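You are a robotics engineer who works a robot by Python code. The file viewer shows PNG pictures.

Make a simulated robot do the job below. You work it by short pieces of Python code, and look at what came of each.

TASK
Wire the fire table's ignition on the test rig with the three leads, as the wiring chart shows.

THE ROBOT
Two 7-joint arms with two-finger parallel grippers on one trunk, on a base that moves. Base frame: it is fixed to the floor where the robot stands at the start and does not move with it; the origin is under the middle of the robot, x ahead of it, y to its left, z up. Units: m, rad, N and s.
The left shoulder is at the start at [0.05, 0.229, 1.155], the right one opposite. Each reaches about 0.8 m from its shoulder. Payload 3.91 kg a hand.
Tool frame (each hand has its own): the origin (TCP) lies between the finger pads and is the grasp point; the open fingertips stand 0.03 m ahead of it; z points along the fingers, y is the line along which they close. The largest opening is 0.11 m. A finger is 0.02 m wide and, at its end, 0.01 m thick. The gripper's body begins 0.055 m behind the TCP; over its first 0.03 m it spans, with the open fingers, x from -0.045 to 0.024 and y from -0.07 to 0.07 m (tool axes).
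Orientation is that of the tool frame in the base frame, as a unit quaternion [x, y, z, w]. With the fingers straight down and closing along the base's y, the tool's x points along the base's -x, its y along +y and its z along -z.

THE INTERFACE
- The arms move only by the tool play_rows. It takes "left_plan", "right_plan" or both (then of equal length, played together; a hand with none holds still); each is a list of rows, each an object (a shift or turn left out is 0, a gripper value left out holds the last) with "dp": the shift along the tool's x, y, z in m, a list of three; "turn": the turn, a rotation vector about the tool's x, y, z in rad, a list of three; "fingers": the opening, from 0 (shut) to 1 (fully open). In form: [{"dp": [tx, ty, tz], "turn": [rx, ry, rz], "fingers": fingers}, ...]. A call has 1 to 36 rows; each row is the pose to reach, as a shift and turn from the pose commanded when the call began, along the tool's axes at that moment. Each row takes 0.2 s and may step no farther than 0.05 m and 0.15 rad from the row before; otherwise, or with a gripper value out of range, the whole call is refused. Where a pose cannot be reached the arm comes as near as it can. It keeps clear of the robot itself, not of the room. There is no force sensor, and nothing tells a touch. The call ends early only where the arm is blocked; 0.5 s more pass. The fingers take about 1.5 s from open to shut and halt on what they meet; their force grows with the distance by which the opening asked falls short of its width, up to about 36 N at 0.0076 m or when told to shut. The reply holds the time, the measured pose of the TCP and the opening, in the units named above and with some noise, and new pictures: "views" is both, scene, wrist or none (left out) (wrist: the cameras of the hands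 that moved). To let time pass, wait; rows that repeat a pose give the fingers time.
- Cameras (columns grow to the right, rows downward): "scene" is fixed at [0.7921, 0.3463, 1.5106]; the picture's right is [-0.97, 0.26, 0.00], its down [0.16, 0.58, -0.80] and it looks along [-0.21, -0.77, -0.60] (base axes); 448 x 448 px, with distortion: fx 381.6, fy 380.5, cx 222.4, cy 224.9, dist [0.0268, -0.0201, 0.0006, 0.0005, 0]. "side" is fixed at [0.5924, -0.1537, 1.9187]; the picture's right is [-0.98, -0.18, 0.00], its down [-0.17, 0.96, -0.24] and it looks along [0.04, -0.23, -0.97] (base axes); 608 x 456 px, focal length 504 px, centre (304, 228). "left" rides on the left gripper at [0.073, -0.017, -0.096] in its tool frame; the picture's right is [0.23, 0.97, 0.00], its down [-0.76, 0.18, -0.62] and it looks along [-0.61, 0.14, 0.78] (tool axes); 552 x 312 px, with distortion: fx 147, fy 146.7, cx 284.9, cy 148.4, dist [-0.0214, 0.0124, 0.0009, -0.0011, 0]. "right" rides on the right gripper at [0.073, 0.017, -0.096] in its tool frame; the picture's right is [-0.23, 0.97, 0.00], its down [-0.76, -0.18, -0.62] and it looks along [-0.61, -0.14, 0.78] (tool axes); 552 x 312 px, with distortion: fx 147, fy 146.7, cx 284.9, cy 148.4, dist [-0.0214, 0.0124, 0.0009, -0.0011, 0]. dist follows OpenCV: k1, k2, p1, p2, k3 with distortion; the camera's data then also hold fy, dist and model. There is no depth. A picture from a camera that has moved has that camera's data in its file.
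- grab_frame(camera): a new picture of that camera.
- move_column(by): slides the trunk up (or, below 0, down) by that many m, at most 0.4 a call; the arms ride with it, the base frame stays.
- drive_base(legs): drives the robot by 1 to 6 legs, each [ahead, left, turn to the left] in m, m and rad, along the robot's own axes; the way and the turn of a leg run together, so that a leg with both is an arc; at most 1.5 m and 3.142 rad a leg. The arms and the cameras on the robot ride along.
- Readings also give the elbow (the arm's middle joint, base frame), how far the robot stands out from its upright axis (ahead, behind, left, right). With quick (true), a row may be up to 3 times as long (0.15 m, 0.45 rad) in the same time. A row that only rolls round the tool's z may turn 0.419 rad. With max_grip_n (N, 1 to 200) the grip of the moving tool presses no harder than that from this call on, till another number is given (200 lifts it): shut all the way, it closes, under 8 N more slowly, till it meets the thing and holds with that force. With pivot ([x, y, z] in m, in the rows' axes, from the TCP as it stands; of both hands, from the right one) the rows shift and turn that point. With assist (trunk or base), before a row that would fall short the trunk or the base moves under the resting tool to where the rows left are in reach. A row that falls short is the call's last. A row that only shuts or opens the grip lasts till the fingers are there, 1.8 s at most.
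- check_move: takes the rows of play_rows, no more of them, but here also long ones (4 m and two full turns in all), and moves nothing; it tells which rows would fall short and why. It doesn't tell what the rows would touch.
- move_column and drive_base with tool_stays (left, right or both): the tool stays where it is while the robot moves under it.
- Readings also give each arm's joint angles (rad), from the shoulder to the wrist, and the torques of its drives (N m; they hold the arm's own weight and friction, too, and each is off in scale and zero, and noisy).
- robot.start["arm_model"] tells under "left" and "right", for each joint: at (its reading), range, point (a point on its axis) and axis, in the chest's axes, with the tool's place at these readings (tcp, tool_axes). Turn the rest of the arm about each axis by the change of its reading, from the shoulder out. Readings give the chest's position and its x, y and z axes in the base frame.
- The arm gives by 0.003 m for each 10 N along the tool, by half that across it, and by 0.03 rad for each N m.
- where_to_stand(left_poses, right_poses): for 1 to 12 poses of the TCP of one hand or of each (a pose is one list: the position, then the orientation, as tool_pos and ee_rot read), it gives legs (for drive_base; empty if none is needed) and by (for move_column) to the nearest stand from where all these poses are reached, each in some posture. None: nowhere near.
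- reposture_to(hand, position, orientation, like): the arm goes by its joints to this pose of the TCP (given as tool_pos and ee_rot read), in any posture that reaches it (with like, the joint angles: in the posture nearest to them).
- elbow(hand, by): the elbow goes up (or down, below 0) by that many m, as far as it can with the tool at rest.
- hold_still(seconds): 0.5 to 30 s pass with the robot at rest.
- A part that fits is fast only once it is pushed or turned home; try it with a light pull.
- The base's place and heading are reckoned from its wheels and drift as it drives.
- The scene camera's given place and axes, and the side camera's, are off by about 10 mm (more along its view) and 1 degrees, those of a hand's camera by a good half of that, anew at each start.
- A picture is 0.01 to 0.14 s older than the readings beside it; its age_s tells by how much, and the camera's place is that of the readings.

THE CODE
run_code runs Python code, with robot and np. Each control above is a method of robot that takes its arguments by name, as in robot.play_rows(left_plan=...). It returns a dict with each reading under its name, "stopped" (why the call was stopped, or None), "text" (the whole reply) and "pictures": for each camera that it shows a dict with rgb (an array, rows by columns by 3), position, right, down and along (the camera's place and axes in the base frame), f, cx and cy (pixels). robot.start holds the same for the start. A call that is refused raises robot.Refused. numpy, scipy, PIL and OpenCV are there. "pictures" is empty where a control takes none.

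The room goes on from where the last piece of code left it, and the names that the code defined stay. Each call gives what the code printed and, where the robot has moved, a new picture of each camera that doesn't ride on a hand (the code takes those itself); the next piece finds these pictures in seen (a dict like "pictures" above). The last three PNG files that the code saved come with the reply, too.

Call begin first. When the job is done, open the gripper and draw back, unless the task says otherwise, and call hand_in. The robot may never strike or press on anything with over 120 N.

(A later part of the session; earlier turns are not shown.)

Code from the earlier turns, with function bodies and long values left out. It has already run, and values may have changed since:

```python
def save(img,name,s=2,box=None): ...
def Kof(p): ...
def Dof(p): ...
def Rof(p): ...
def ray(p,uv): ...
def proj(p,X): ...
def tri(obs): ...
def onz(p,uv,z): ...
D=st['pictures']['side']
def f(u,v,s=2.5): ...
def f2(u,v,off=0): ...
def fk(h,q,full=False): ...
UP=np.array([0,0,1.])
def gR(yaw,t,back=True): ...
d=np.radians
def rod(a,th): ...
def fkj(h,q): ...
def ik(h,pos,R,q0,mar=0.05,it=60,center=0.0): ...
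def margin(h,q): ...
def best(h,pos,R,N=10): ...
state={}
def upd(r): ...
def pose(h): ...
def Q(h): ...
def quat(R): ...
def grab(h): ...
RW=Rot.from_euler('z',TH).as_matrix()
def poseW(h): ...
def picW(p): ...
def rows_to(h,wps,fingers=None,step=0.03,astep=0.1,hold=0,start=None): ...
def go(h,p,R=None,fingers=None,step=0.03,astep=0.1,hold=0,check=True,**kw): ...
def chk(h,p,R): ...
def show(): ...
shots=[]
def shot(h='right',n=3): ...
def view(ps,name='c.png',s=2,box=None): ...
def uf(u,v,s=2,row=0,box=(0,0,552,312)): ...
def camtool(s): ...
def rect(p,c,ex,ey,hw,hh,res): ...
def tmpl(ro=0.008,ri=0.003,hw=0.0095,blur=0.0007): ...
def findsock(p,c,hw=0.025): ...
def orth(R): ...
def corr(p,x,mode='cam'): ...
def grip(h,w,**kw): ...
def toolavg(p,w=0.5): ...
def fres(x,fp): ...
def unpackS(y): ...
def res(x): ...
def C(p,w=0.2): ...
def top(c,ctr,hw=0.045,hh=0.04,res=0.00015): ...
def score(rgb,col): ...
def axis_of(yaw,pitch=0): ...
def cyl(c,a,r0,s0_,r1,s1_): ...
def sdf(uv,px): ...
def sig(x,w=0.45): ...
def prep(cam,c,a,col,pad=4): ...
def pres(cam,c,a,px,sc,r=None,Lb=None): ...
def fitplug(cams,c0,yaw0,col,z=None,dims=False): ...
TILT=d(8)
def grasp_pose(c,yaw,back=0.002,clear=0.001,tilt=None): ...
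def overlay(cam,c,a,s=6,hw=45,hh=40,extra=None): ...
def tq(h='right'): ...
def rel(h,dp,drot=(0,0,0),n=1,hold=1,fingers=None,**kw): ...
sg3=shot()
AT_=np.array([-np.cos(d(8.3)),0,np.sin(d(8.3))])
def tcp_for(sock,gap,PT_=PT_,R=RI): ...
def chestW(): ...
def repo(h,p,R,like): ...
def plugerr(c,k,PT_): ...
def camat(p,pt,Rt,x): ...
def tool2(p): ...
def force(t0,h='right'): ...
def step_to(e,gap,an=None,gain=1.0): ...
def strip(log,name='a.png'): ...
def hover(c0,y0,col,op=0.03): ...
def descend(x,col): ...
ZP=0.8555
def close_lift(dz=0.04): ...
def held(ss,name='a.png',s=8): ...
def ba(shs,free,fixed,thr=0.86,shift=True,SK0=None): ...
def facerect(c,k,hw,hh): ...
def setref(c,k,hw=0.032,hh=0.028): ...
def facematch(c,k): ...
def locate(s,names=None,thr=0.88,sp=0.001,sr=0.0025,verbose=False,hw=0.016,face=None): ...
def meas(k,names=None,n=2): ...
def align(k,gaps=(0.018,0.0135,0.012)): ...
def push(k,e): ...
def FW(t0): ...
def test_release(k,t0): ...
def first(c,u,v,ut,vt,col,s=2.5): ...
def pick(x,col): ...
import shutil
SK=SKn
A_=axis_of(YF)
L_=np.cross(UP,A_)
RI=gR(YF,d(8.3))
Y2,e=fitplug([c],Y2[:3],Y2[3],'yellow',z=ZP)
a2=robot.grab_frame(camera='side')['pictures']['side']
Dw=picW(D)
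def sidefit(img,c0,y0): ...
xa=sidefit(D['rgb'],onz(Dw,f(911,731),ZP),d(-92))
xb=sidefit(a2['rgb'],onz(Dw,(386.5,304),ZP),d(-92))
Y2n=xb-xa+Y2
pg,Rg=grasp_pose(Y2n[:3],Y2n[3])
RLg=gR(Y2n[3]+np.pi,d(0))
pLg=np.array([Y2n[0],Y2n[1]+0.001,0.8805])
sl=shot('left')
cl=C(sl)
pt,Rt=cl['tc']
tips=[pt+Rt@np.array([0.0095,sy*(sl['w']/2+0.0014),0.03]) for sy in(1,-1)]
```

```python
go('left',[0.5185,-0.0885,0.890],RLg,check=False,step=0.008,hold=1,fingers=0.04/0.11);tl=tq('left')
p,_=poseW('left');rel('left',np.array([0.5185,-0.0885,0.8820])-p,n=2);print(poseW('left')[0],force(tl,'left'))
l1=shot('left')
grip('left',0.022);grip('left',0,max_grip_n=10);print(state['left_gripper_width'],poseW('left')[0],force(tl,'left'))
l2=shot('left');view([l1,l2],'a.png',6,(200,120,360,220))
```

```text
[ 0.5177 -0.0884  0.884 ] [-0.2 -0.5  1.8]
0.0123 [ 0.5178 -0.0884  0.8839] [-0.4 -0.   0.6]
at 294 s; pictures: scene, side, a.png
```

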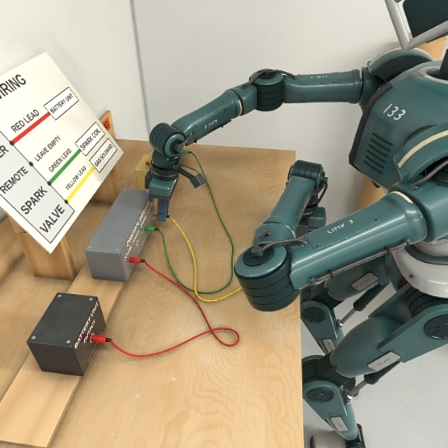

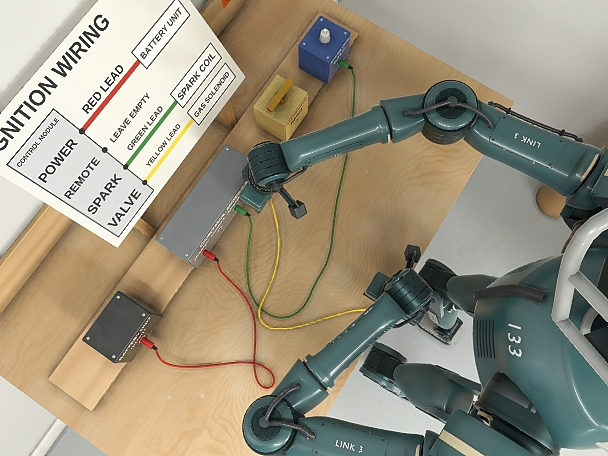

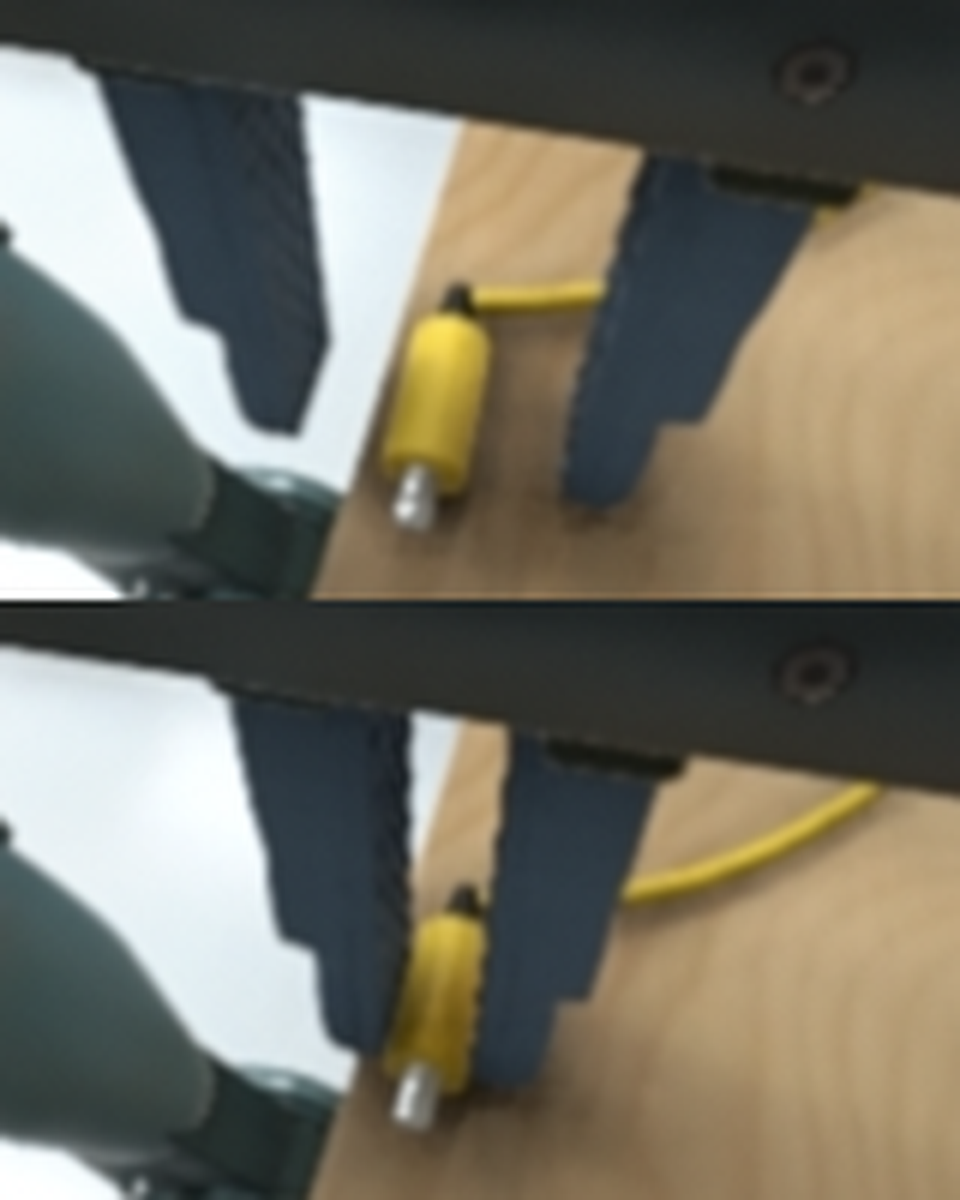

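```python
rel('left',[0.06,-0.02,0.001],n=6);print(state['left_gripper_width'],poseW('left')[0])
e,an,c=meas('val');print(np.round(e*1000,1),c['info'])
for gap in(0.013,0.012):
    step_to(e,gap,gain=0.8);e,an,c=meas('val');print(np.round(e*1000,1),np.round(an,1),c['info'])
held([sg3,shots[-1]],'c.png')
if np.abs(e[1:]).max()<0.001:
    t0,e=push('val',e);shutil.copy('a.png','b.png')
    if e[0]<0.0015: test_release('val',t0)
```

```text
0.0121 [ 0.5782 -0.1069  0.8863]
[14.4  1.1  0.2] ['rem', 'sol'] e=[-0.4  0.2  0.3] res=0.1
[13.3 -0.   0.6] [ 0.1 -0.2] ['rem', 'sol'] e=[ 0.5 -0.2 -0.9] res=0.2
[11.2 -0.1  0.3] [ 0.1 -0.2] ['rem', 'sol'] e=[-1.1  0.3 -0.4] res=0.2
[ 9.7 -0.2  0.3] [ 0.2 -0.2] [ 0.2 -0.9  0. ] [ 0.8576 -0.1349  0.9238] ['rem', 'sol'] e=[-1.1  0.1  0.4] res=0.2
[ 8.5 -0.1  0.3] [ 0.1 -0.3] [1.6 0.4 0.2] [ 0.8578 -0.1345  0.925 ] ['rem', 'sol'] e=[-0.  -0.  -0.7] res=0.1
[ 7.5 -0.1  0.3] [ 0.1 -0.3] [ 4.1  1.2 -1.5] [ 0.8595 -0.1347  0.9237] ['rem', 'sol'] e=[-1.   0.   0.3] res=0.2
[ 6.3 -0.   0.3] [-0.  -0.4] [ 5.6  1.4 -1.4] [ 0.8606 -0.1348  0.9247] ['rem', 'sol'] e=[-0.8  0.2 -0.5] res=0.4
[ 5.2 -0.   0.3] [ 0.1 -0.5] [ 8.5  1.  -2.8] [ 0.8615 -0.1352  0.9241] ['rem', 'sol'] e=[-0.4  0.6  0. ] res=0.1
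[ 4.3 -0.   0.3] [ 0.1 -0.8] [11.7  1.8 -1.9] [ 0.863  -0.1352  0.9245] ['rem', 'sol'] e=[-0.7  0.7 -0.2] res=0.3
[2.  0.  0.3] [-0.  -0.7] [ 9.7  3.  -2. ] [ 0.8648 -0.135   0.9258] ['rem', 'sol'] e=[-0.7  0.6 -1.3] res=0.2
[ 0.2 -0.   0.3] [ 0.1 -0.7] [10.7  1.8 -0.6] [ 0.8662 -0.1352  0.9248] ['rem', 'sol'] e=[-0.1  0.9 -0.5] res=0.1
[0.2 0.  0.3] [ 0.1 -0.8] [15.7  2.4 -2. ] [ 0.8663 -0.1352  0.9248] ['rem', 'sol'] e=[-0.2  0.8 -0.2] res=0.1
[ 0.2 -0.   0.3] [ 0.1 -1.1] [20.8  4.6 -2.5] [ 0.8664 -0.1352  0.9249] ['rem', 'sol'] e=[-0.3  0.6 -0.4] res=0.1
ease [-0.2  0.  -0.3] [ 9.   2.3 -1.3]
pull [-0.3 -0.  -0.3] [5.4 1.2 0.6]
pull [-0.3 -0.  -0.3] [ 5.6  1.2 -1.5]
pull [-0.5 -0.2 -0.5] [ 1.  -1.5 -1. ]
pull [-0.5 -0.3 -0.5] [-2.1 -3.4 -0.9]
pull [-0.6 -0.2 -0.6] [-2.7 -2.3 -1. ]
press [-0.3 -0.  -0.3] [ 9.5  2.1 -4.3]
ease [-0.5 -0.1 -0.5] [ 0.5 -0.  -3.2]
at 308 s; pictures: scene, side, c.png, b.png, a.png
```

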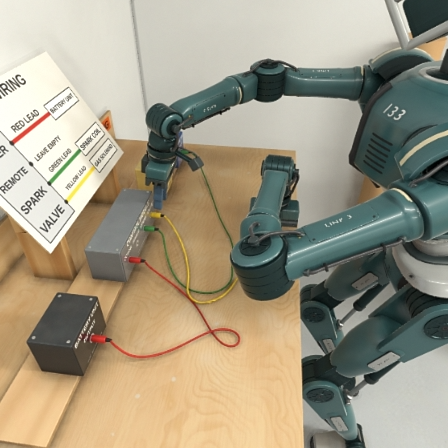

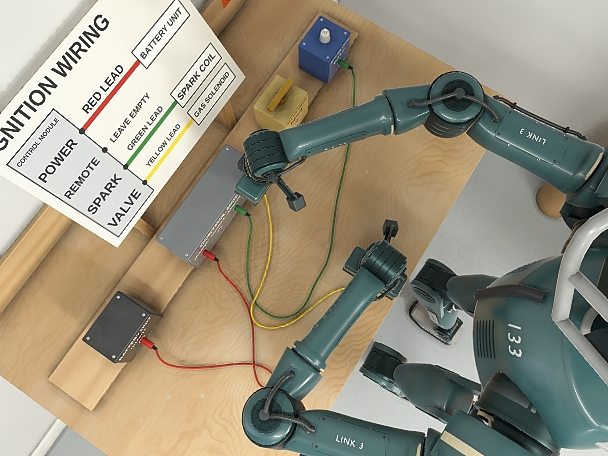

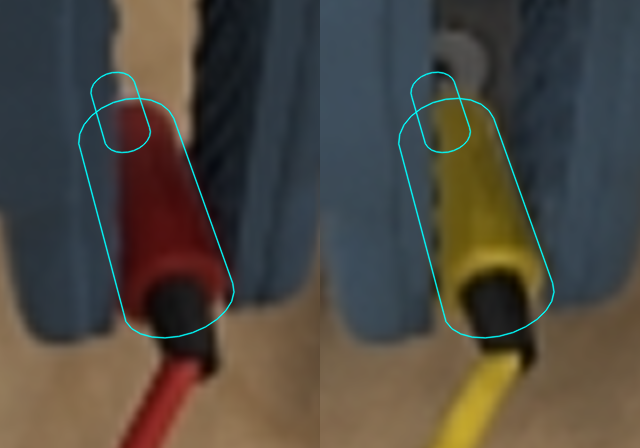

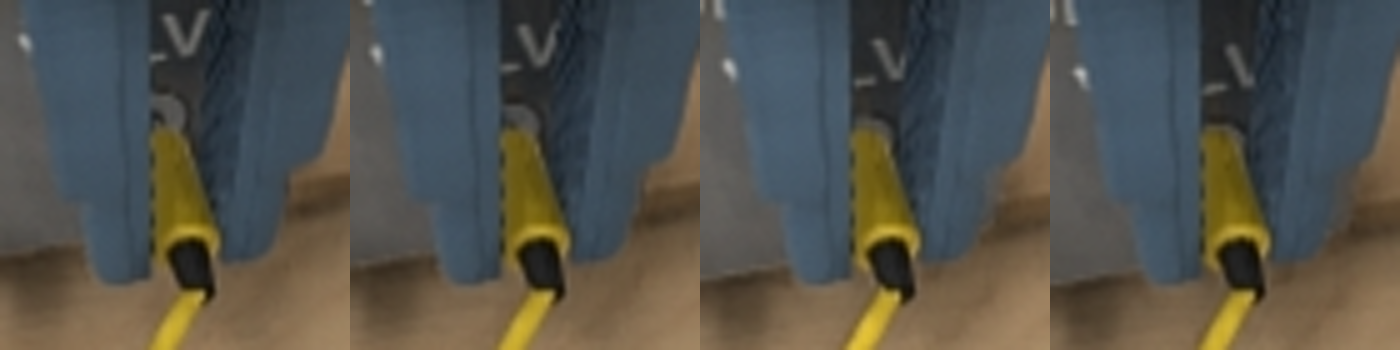

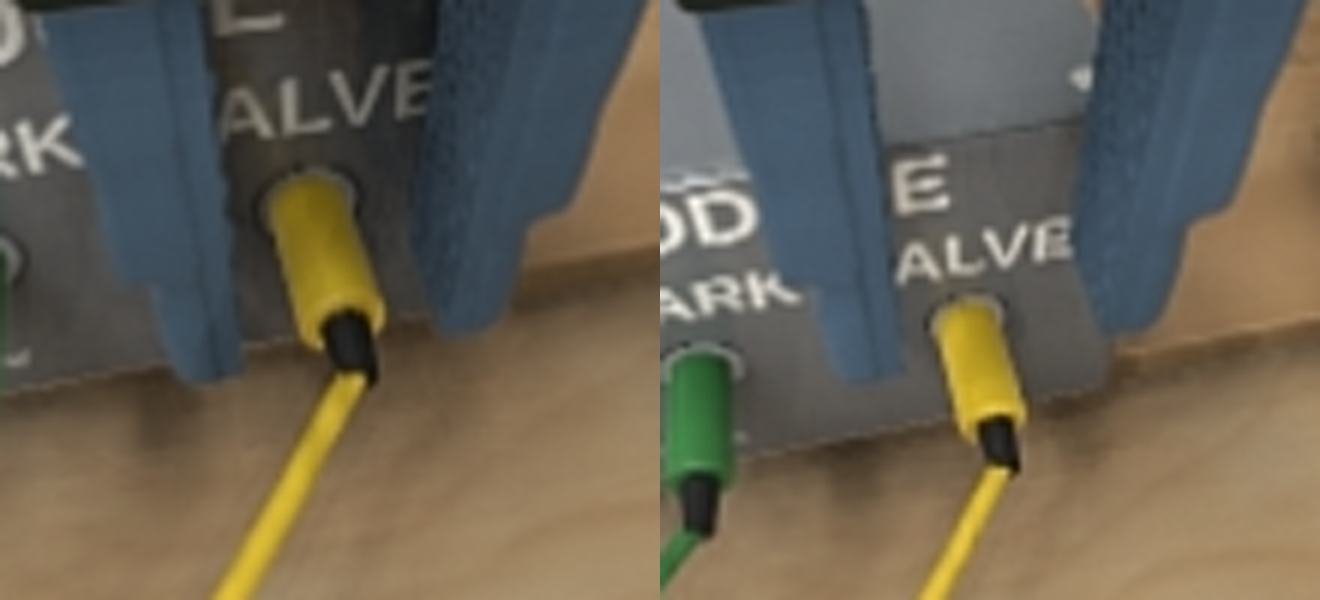

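```python
go('right',[0.80,-0.20,1.03],RI,check=False);go('right',[0.76,-0.40,1.05],gR(d(-30),TILT),check=False)
RL2=gR(d(30),0)
go('left',[0.605,-0.115,0.8865],RL2,check=False,step=0.008,astep=0.06)
p,_=poseW('left');rel('left',[0,0,0.8835-p[2]]);print(poseW('left')[0],state['left_gripper_width'])
l1=shot('left');grip('left',0.02,max_grip_n=200);l2=shot('left');grip('left',0.05);upd(robot.hold_still(seconds=2));l3=shot('left')
view([l1,l2,l3],'a.png',5,(190,110,370,220))
```

```text
[ 0.6059 -0.115   0.8843] 0.0121
at 320 s; pictures: scene, side, a.png
```

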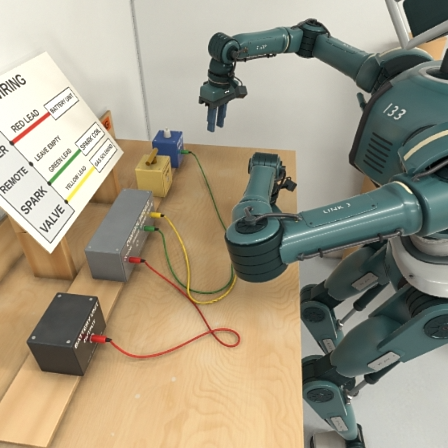

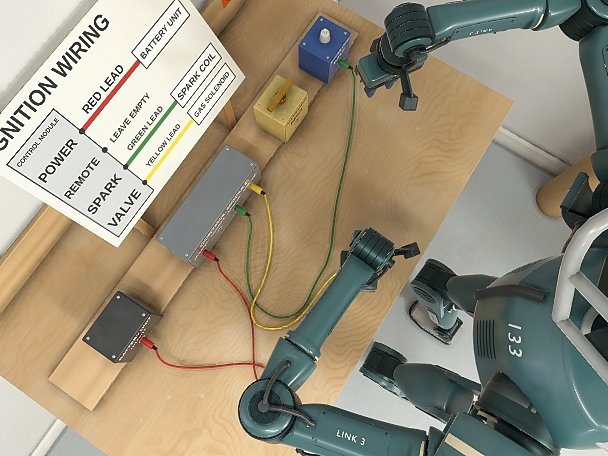

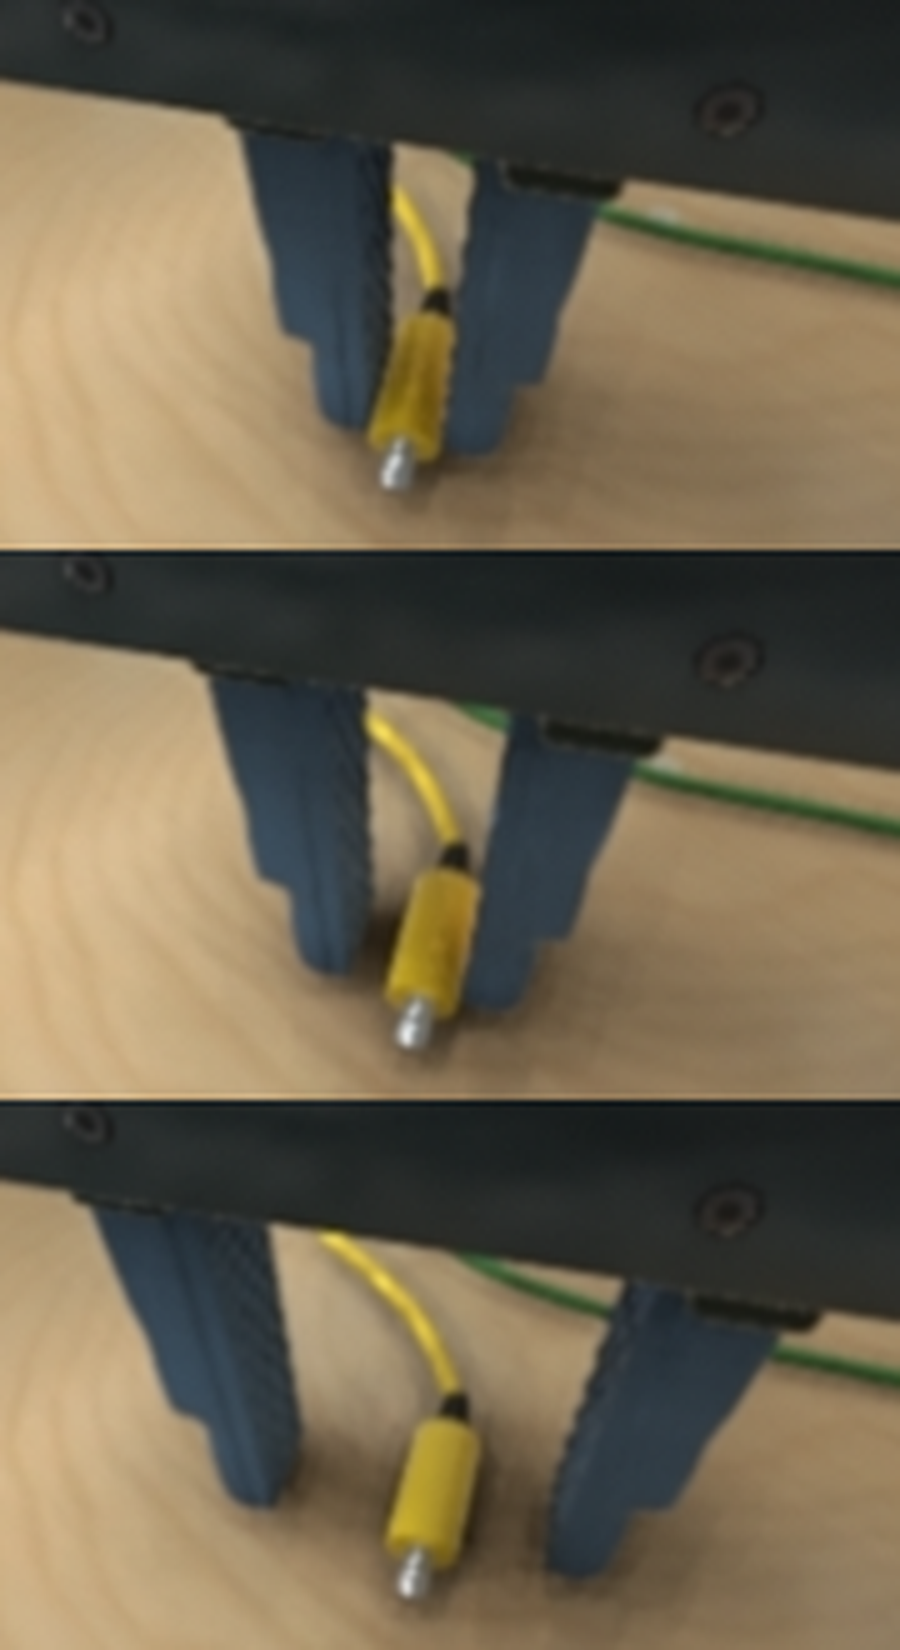

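```python
go('left',[0.605,-0.115,1.0],RL2,check=False,step=0.02)
go('left',[0.58,0.26,1.12],gR(d(60),0),check=False)
x0=np.array([0.605,-0.119,ZP,d(-150)]);pg,Rg=grasp_pose(x0[:3],x0[3])
print(robot.check_move(right_plan=rows_to('right',[(pg+UP*0.08,Rg),(pg,Rg)]))['text'])
go('right',[0.66,-0.25,1.03],gR(d(-100),TILT),check=False)
go('right',pg+UP*0.07,Rg,check=False);s=shot(n=2);c=C(s);show()
x,e=fitplug([c],x0[:3],x0[3],'yellow',z=ZP);x,e=fitplug([c],x[:3],x[3],'yellow',z=ZP);print(x,np.degrees(x[3]),e)
save(overlay(c,x[:3],axis_of(x[3]),hw=70,hh=55),'a.png',1)
```

```text
every row is in reach
left [0.5826 0.2601 1.1242] yaw 59.5 tilt -0.3 roll 0.2 q [ 1.63  1.53 -1.16  2.06 -1.33  1.98 -1.52] w 0.0503
right [ 0.6096 -0.116   0.9503] yaw -149.8 tilt 7.8 roll -0.0 q [ 1.65  0.14 -1.78  1.76 -1.41  1.43  1.06] w 0.0297
base [0.1908, -0.2347, -0.4] chestW [ 0.2643 -0.1424  1.1795] t 329.8
[ 0.6093 -0.1187  0.8555 -2.64    0.0063  0.0273] -151.259012914487 0.19590826259999425
at 330 s; pictures: scene, side, a.png
```

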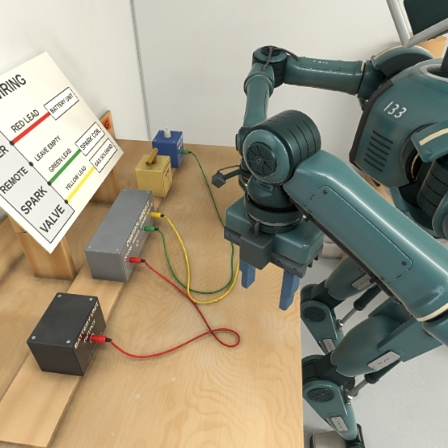

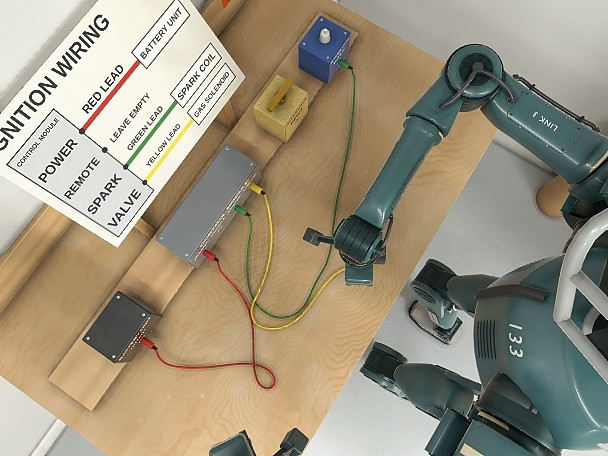

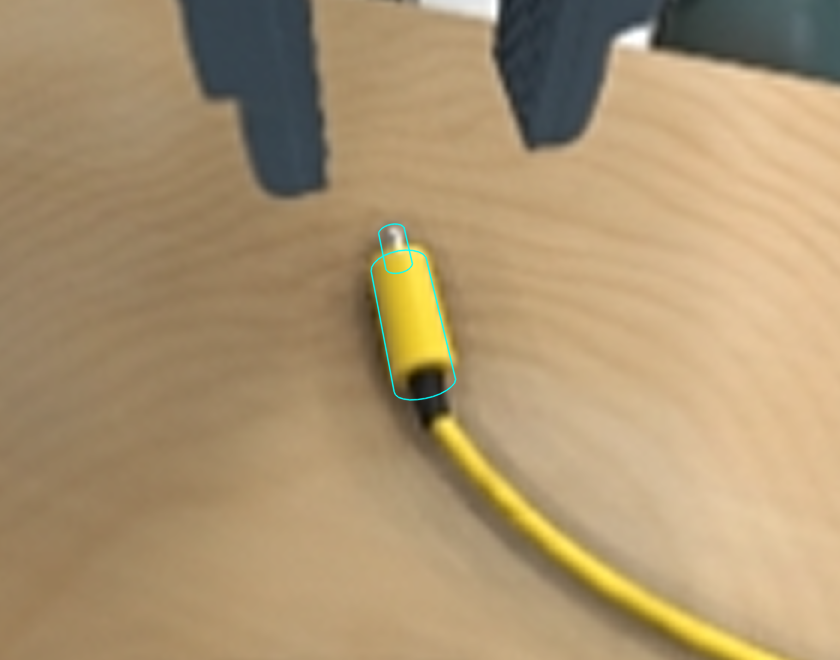

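```python
pick(x,'yellow')
```

```text
fit [ 0.6103 -0.1186  0.8555] -150.763801606352 0.2735431828531496
fit [ 0.6107 -0.1191  0.8555] -148.8745642599623 0.3278654970767585
[-0.0032  0.0017  0.0032] [-0.2 -0.3  0.4]
z 0.8826 [ 0.1  0.4 -0.6]
z 0.8808 [ 0.1  0.3 -0.6]
z 0.8804 [-0.1  0.4 -1.7]
z 0.8804 [ 1.8  0.8 -2.8]
in tool [-0.0008  0.0007  0.0251] [-0.9892  0.0355  0.1424] 0.36631795469061706
0.0119 0.0116
at 339 s; pictures: scene, side, a.png
```

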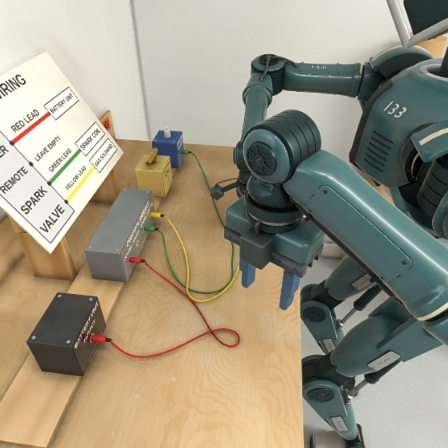

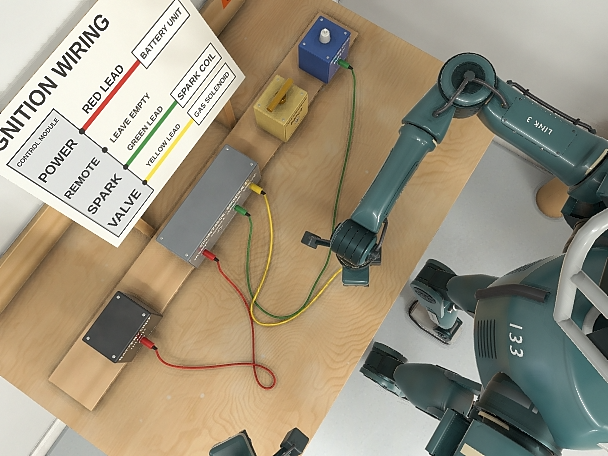

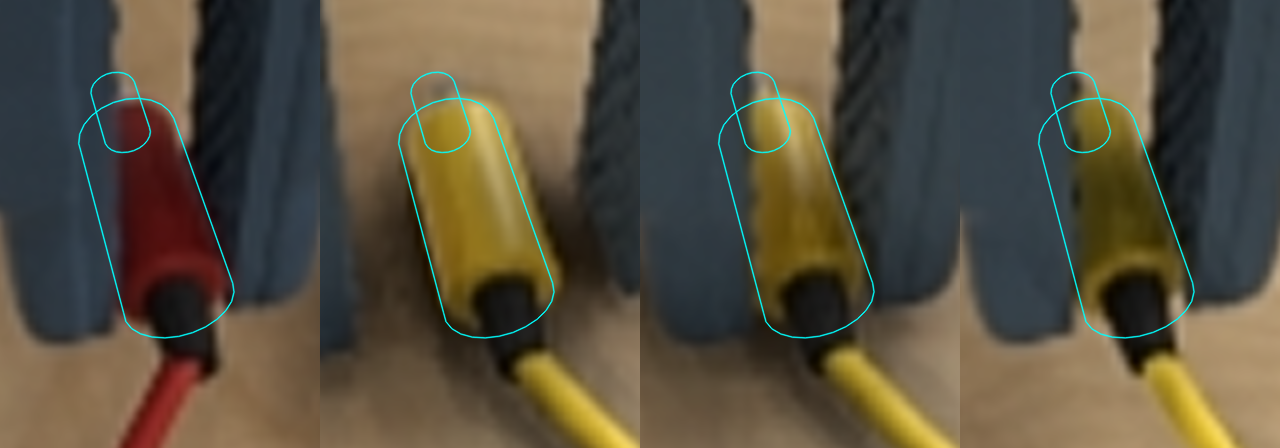

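```python
PT_=np.array([-0.003,0,0.025])
go('right',[0.65,-0.22,0.95],gR(d(-90),TILT),check=False,step=0.015,astep=0.08)
go('right',[0.75,-0.30,0.95],gR(d(-30),TILT),check=False,step=0.015,astep=0.08)
go('right',tcp_for(SK['sol'],0.05,PT_,RI)+UP*0.005,RI,check=False,step=0.015,astep=0.08);show()
e,c=align('sol');pt,Rt=c['tc'];print(Q('right'))
save(overlay(c,pt+Rt@PT_,Rt@AT_,s=8,hw=70,extra=[SK['sol']]),'a.png',1)
```

```text
left [0.5826 0.2601 1.1242] yaw 59.5 tilt -0.3 roll 0.2 q [ 1.63  1.54 -1.17  2.07 -1.33  1.97 -1.52] w 0.0503
right [ 0.8188 -0.3102  0.9312] yaw 0.3 tilt 8.5 roll 0.3 q [ 1.61  0.56 -1.83  1.43 -1.62  1.24 -2.26] w 0.0116
base [0.1908, -0.2347, -0.4] chestW [ 0.2646 -0.1424  1.1813] t 347.3
[22.8  0.1 -1. ] [ 0.3 -0.1] ['face0.86'] e=[-0.5 -0.1 -0.8] res=0.2
[19.2 -0.6 -0.9] [ 0.3 -0.1] ['face0.80'] e=[-0.7 -0.2 -1. ] res=0.2
[14.3 -0.4 -0.5] [ 0.3 -0.1] [] e=[0. 0. 0.] res=0.0
[12.6  0.2 -0.9] [0.4 0. ] [] e=[0. 0. 0.] res=0.0
[ 1.571  0.461 -1.819  1.215 -1.588  1.236 -2.386]
at 350 s; pictures: scene, side, a.png
```

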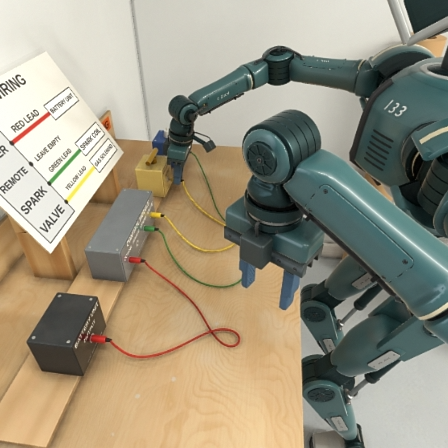

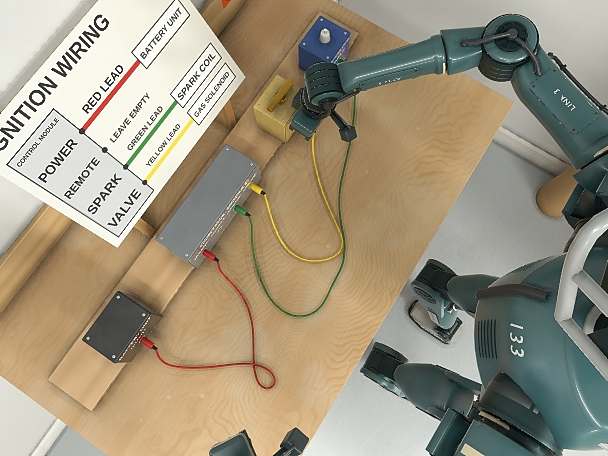

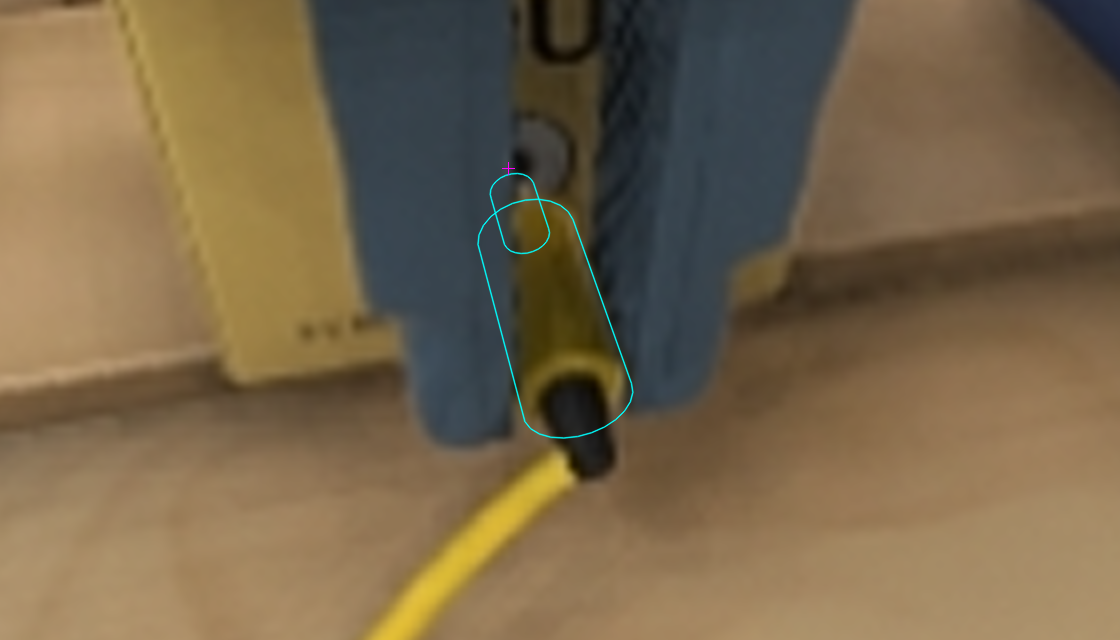

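```python
rel('right',A_*0.0008+UP*0.0012-L_*0.0004);e,an,c=meas('sol');print(np.round(e*1000,1),c['info'])
pt,Rt=c['tc']
save(overlay(c,pt+Rt@PT_,Rt@AT_,s=8,hw=70,extra=[SK['sol']]),'a.png',1)
```

```text
[10.7  0.4  0.9] [] e=[0. 0. 0.] res=0.0
at 351 s; pictures: scene, side, a.png
```

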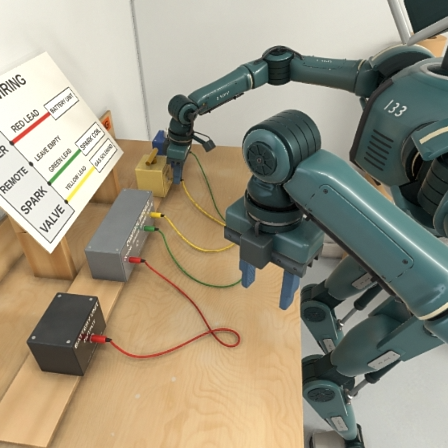

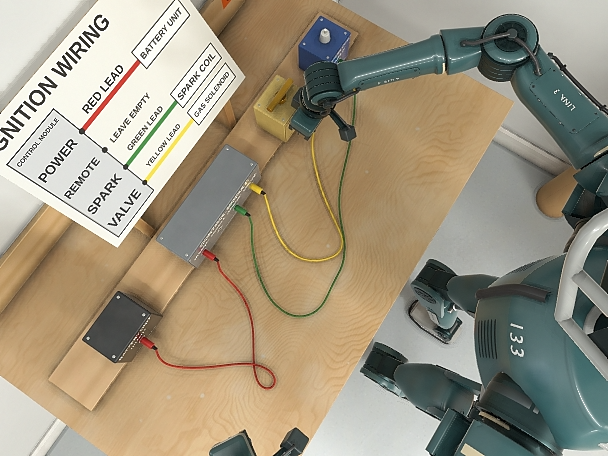

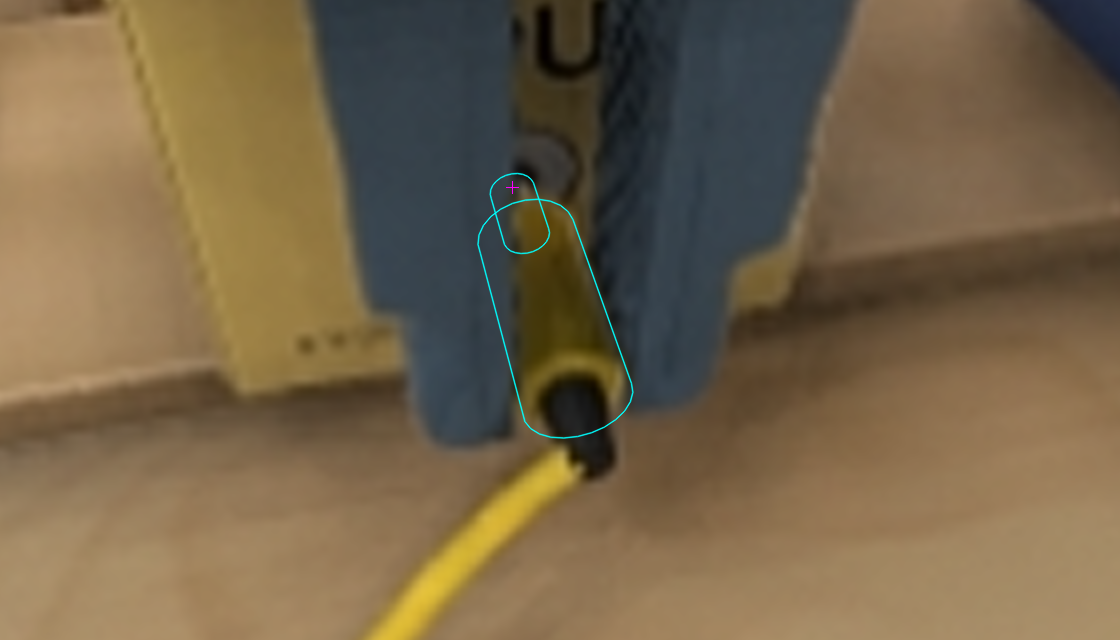

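```python
t0,e=push('sol',np.array([0.0112,0.0010,0.0]));shutil.copy('a.png','b.png')
if e[0]<0.0015: test_release('sol',t0)
```

```text
[8.4 0.1 0.6] [ 0.3 -0.1] [ 2.4  0.8 -1.3] [ 0.8597 -0.3106  0.9248] [] e=[0. 0. 0.] res=0.0
[ 7.3 -1.1  0.4] [ 0.3 -0.2] [ 5.   0.1 -1.5] [ 0.8605 -0.3122  0.9243] [] e=[0. 0. 0.] res=0.0
[ 5.6 -0.3  0.5] [ 0.3 -0.4] [ 6.7 -0.4 -1.7] [ 0.8624 -0.3107  0.9246] [] e=[0. 0. 0.] res=0.0
[ 5.2 -0.1  0.7] [ 0.3 -0.3] [ 8.4 -0.5 -1.8] [ 0.863  -0.3107  0.9246] [] e=[0. 0. 0.] res=0.0
[4.  0.  0.9] [ 0.4 -0.6] [11.5  0.6 -2.4] [ 0.8641 -0.3107  0.9253] [] e=[0. 0. 0.] res=0.0
[ 2.3 -0.2 -0.1] [ 0.4 -0.6] [11.  -0.2 -2.1] [ 0.8656 -0.3107  0.924 ] [] e=[0. 0. 0.] res=0.0
[-0.4  0.4  0.4] [ 0.3 -0.5] [10.3  0.9 -2.2] [ 0.8684 -0.31    0.9244] [] e=[0. 0. 0.] res=0.0
[-0.7  0.3 -0. ] [ 0.3 -0.7] [13.   1.2 -2.3] [ 0.8687 -0.3099  0.9244] [] e=[0. 0. 0.] res=0.0
[-0.7  0.2  0. ] [ 0.3 -0.9] [18.3  1.5 -3. ] [ 0.8688 -0.3099  0.9246] [] e=[0. 0. 0.] res=0.0
ease [-0.2  0.  -0.2] [ 9.2  2.  -2. ]
pull [-0.2  0.  -0.3] [ 9.1  0.7 -3.3]
pull [-0.3 -0.1 -0.4] [ 4.6 -0.5 -1.1]
pull [-0.4 -0.2 -0.4] [ 1.6 -1.7 -0.4]
pull [-0.6 -0.2 -0.5] [-0.8 -2.6 -2.1]
pull [-0.7 -0.2 -0.7] [-5.7 -2.  -1.2]
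press [-0.4 -0.2 -0.4] [ 5.7 -1.  -3.4]
ease [-0.5 -0.1 -0.5] [ 1.8  0.1 -3. ]
at 362 s; pictures: scene, side, b.png, a.png
```

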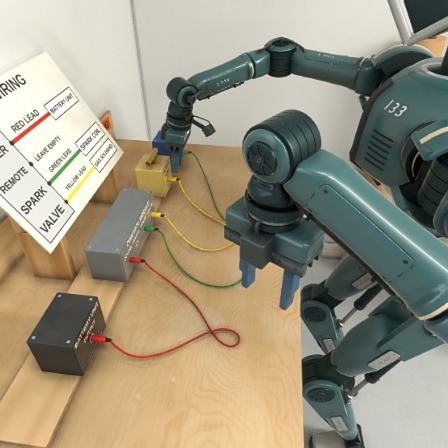

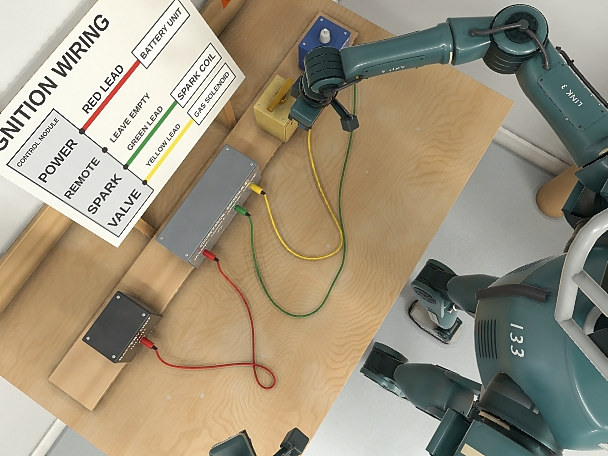

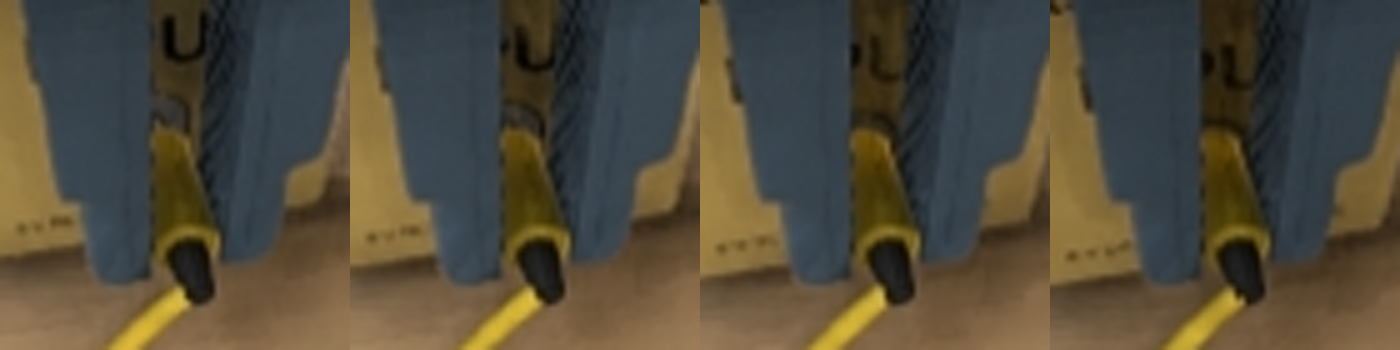

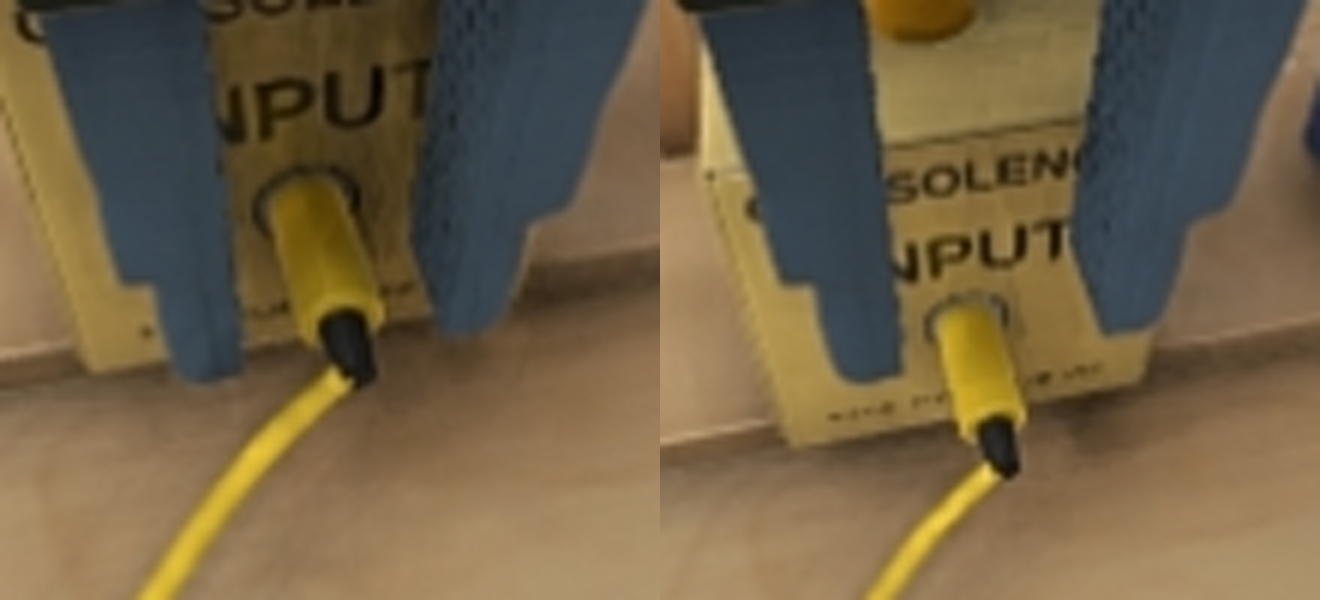

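```python
go('right',[0.80,-0.33,1.03],RI,check=False,fingers=1)
go('right',[0.80,-0.39,0.98],gR(0,d(15)),check=False);v1=shot()
go('right',[0.78,-0.20,1.03],gR(0,d(10)),check=False)
go('right',[0.80,-0.10,0.99],gR(0,d(15)),check=False);v2=shot()
go('right',[0.70,-0.25,1.12],gR(d(-20),TILT),check=False)
go('right',[0.60,-0.45,1.15],gR(d(-30),TILT),check=False)
grip('left',0.11);upd(robot.hold_still(seconds=2));show()
view([v1,v2],'a.png',2.5)
fin=robot.grab_frame(camera='side')['pictures']['side'];save(fin['rgb'],'b.png',3,(60,0,420,420))
```

```text
left [0.5822 0.2608 1.1226] yaw 59.5 tilt -0.3 roll 0.2 q [ 1.63  1.54 -1.17  2.07 -1.33  1.97 -1.52] w 0.1101
right [ 0.602  -0.4498  1.1482] yaw -30.4 tilt 7.7 roll -0.4 q [ 2.12  1.27 -1.6   2.2  -1.28  1.87 -1.67] w 0.1096
base [0.1908, -0.2347, -0.4] chestW [ 0.2644 -0.1414  1.1825] t 374.4
at 374 s; pictures: scene, side, a.png, b.png
```

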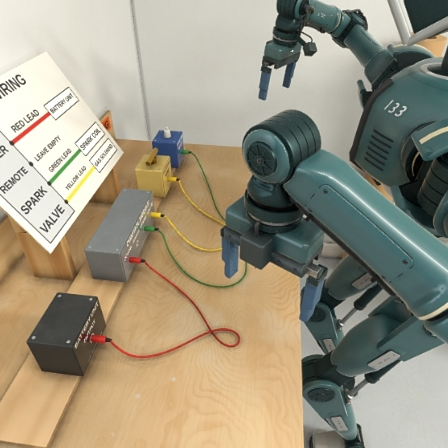

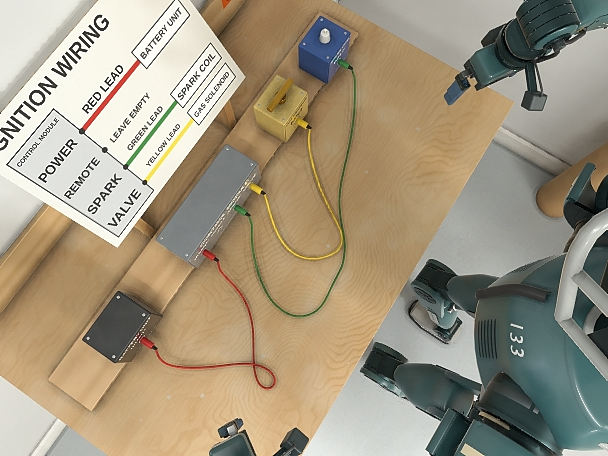

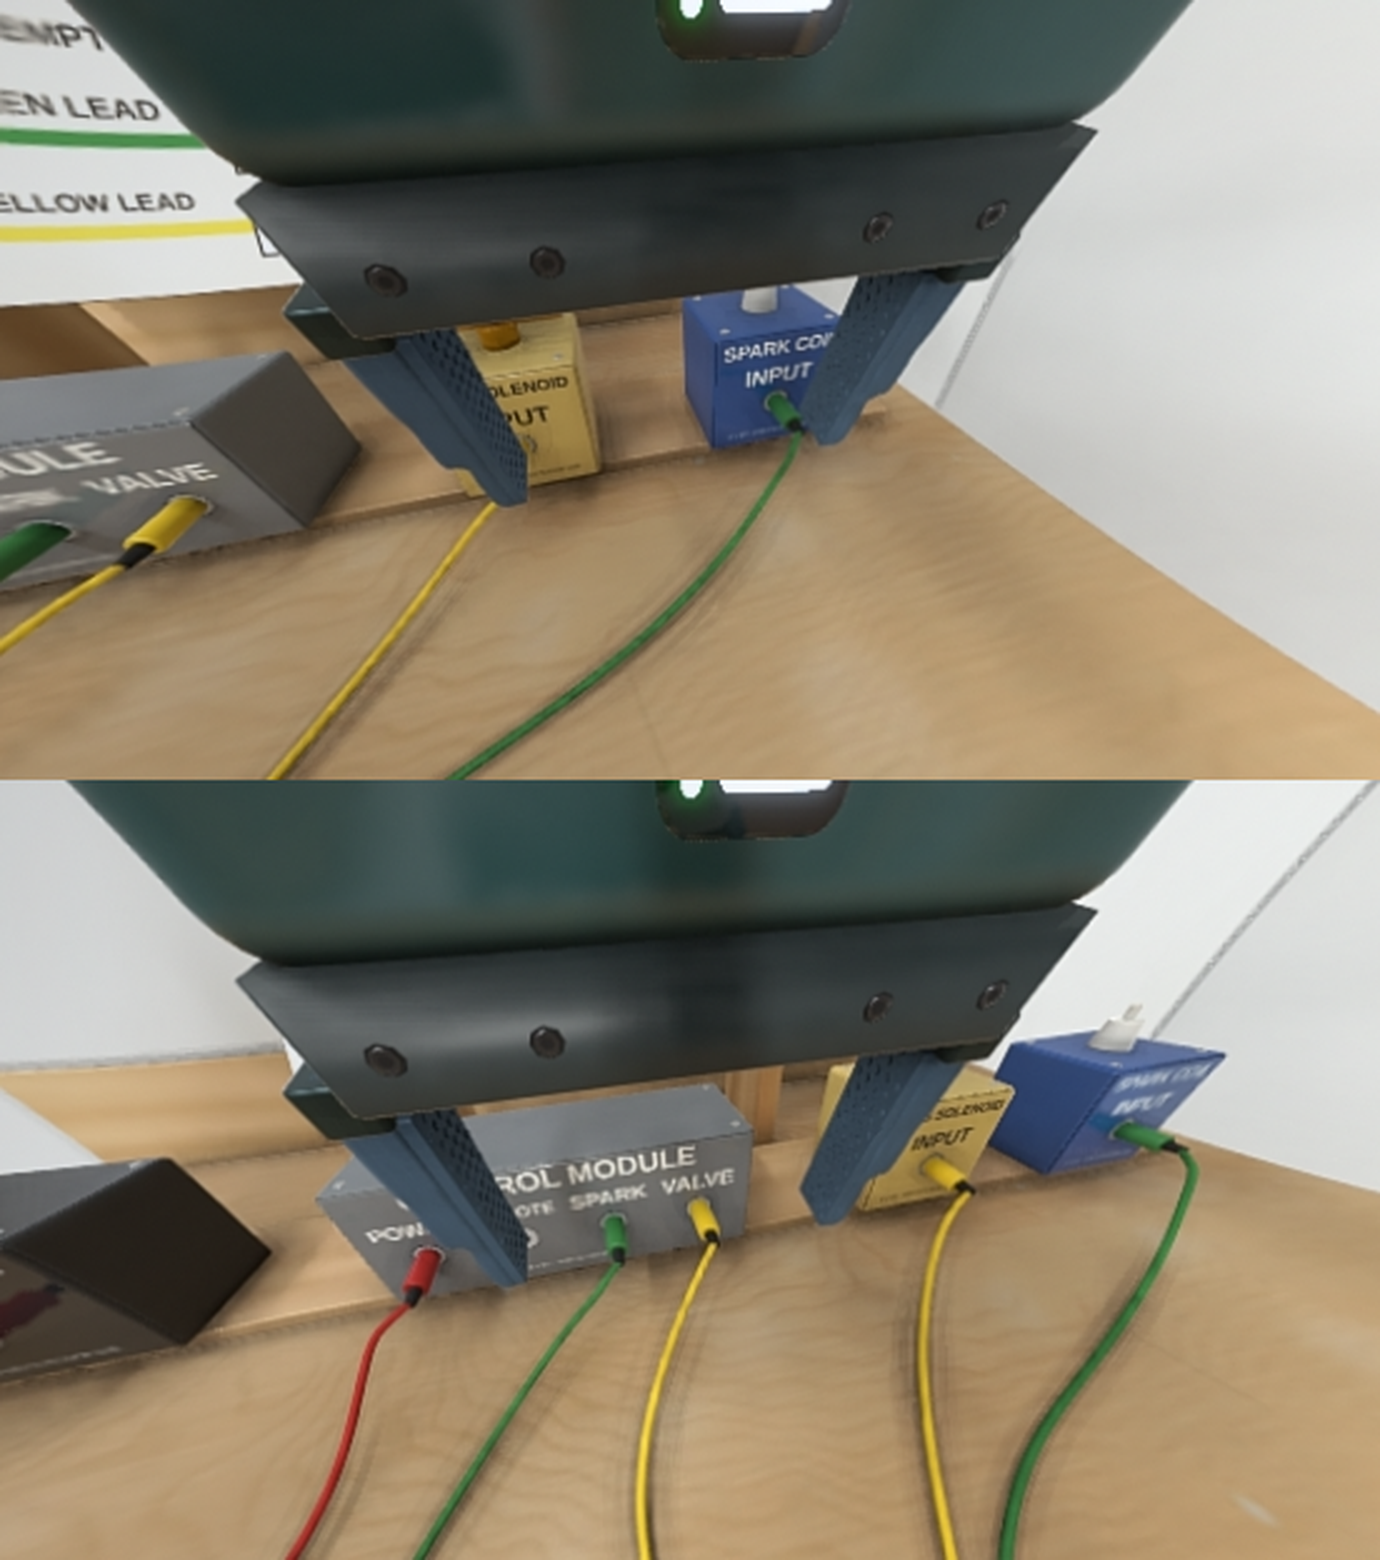

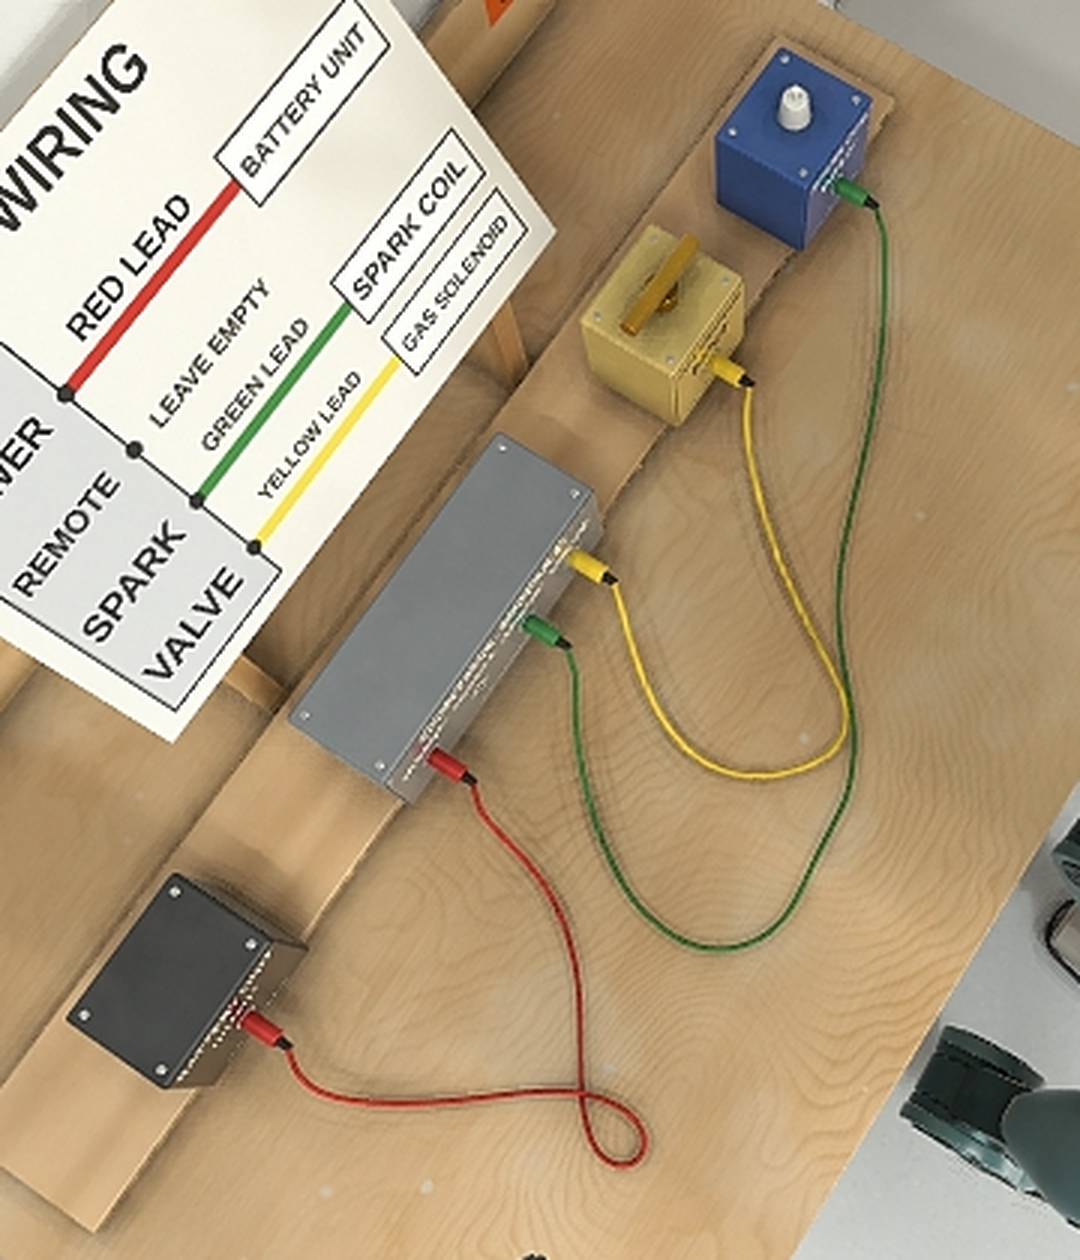

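Request:
hand_in()

```text
Handed in.
```

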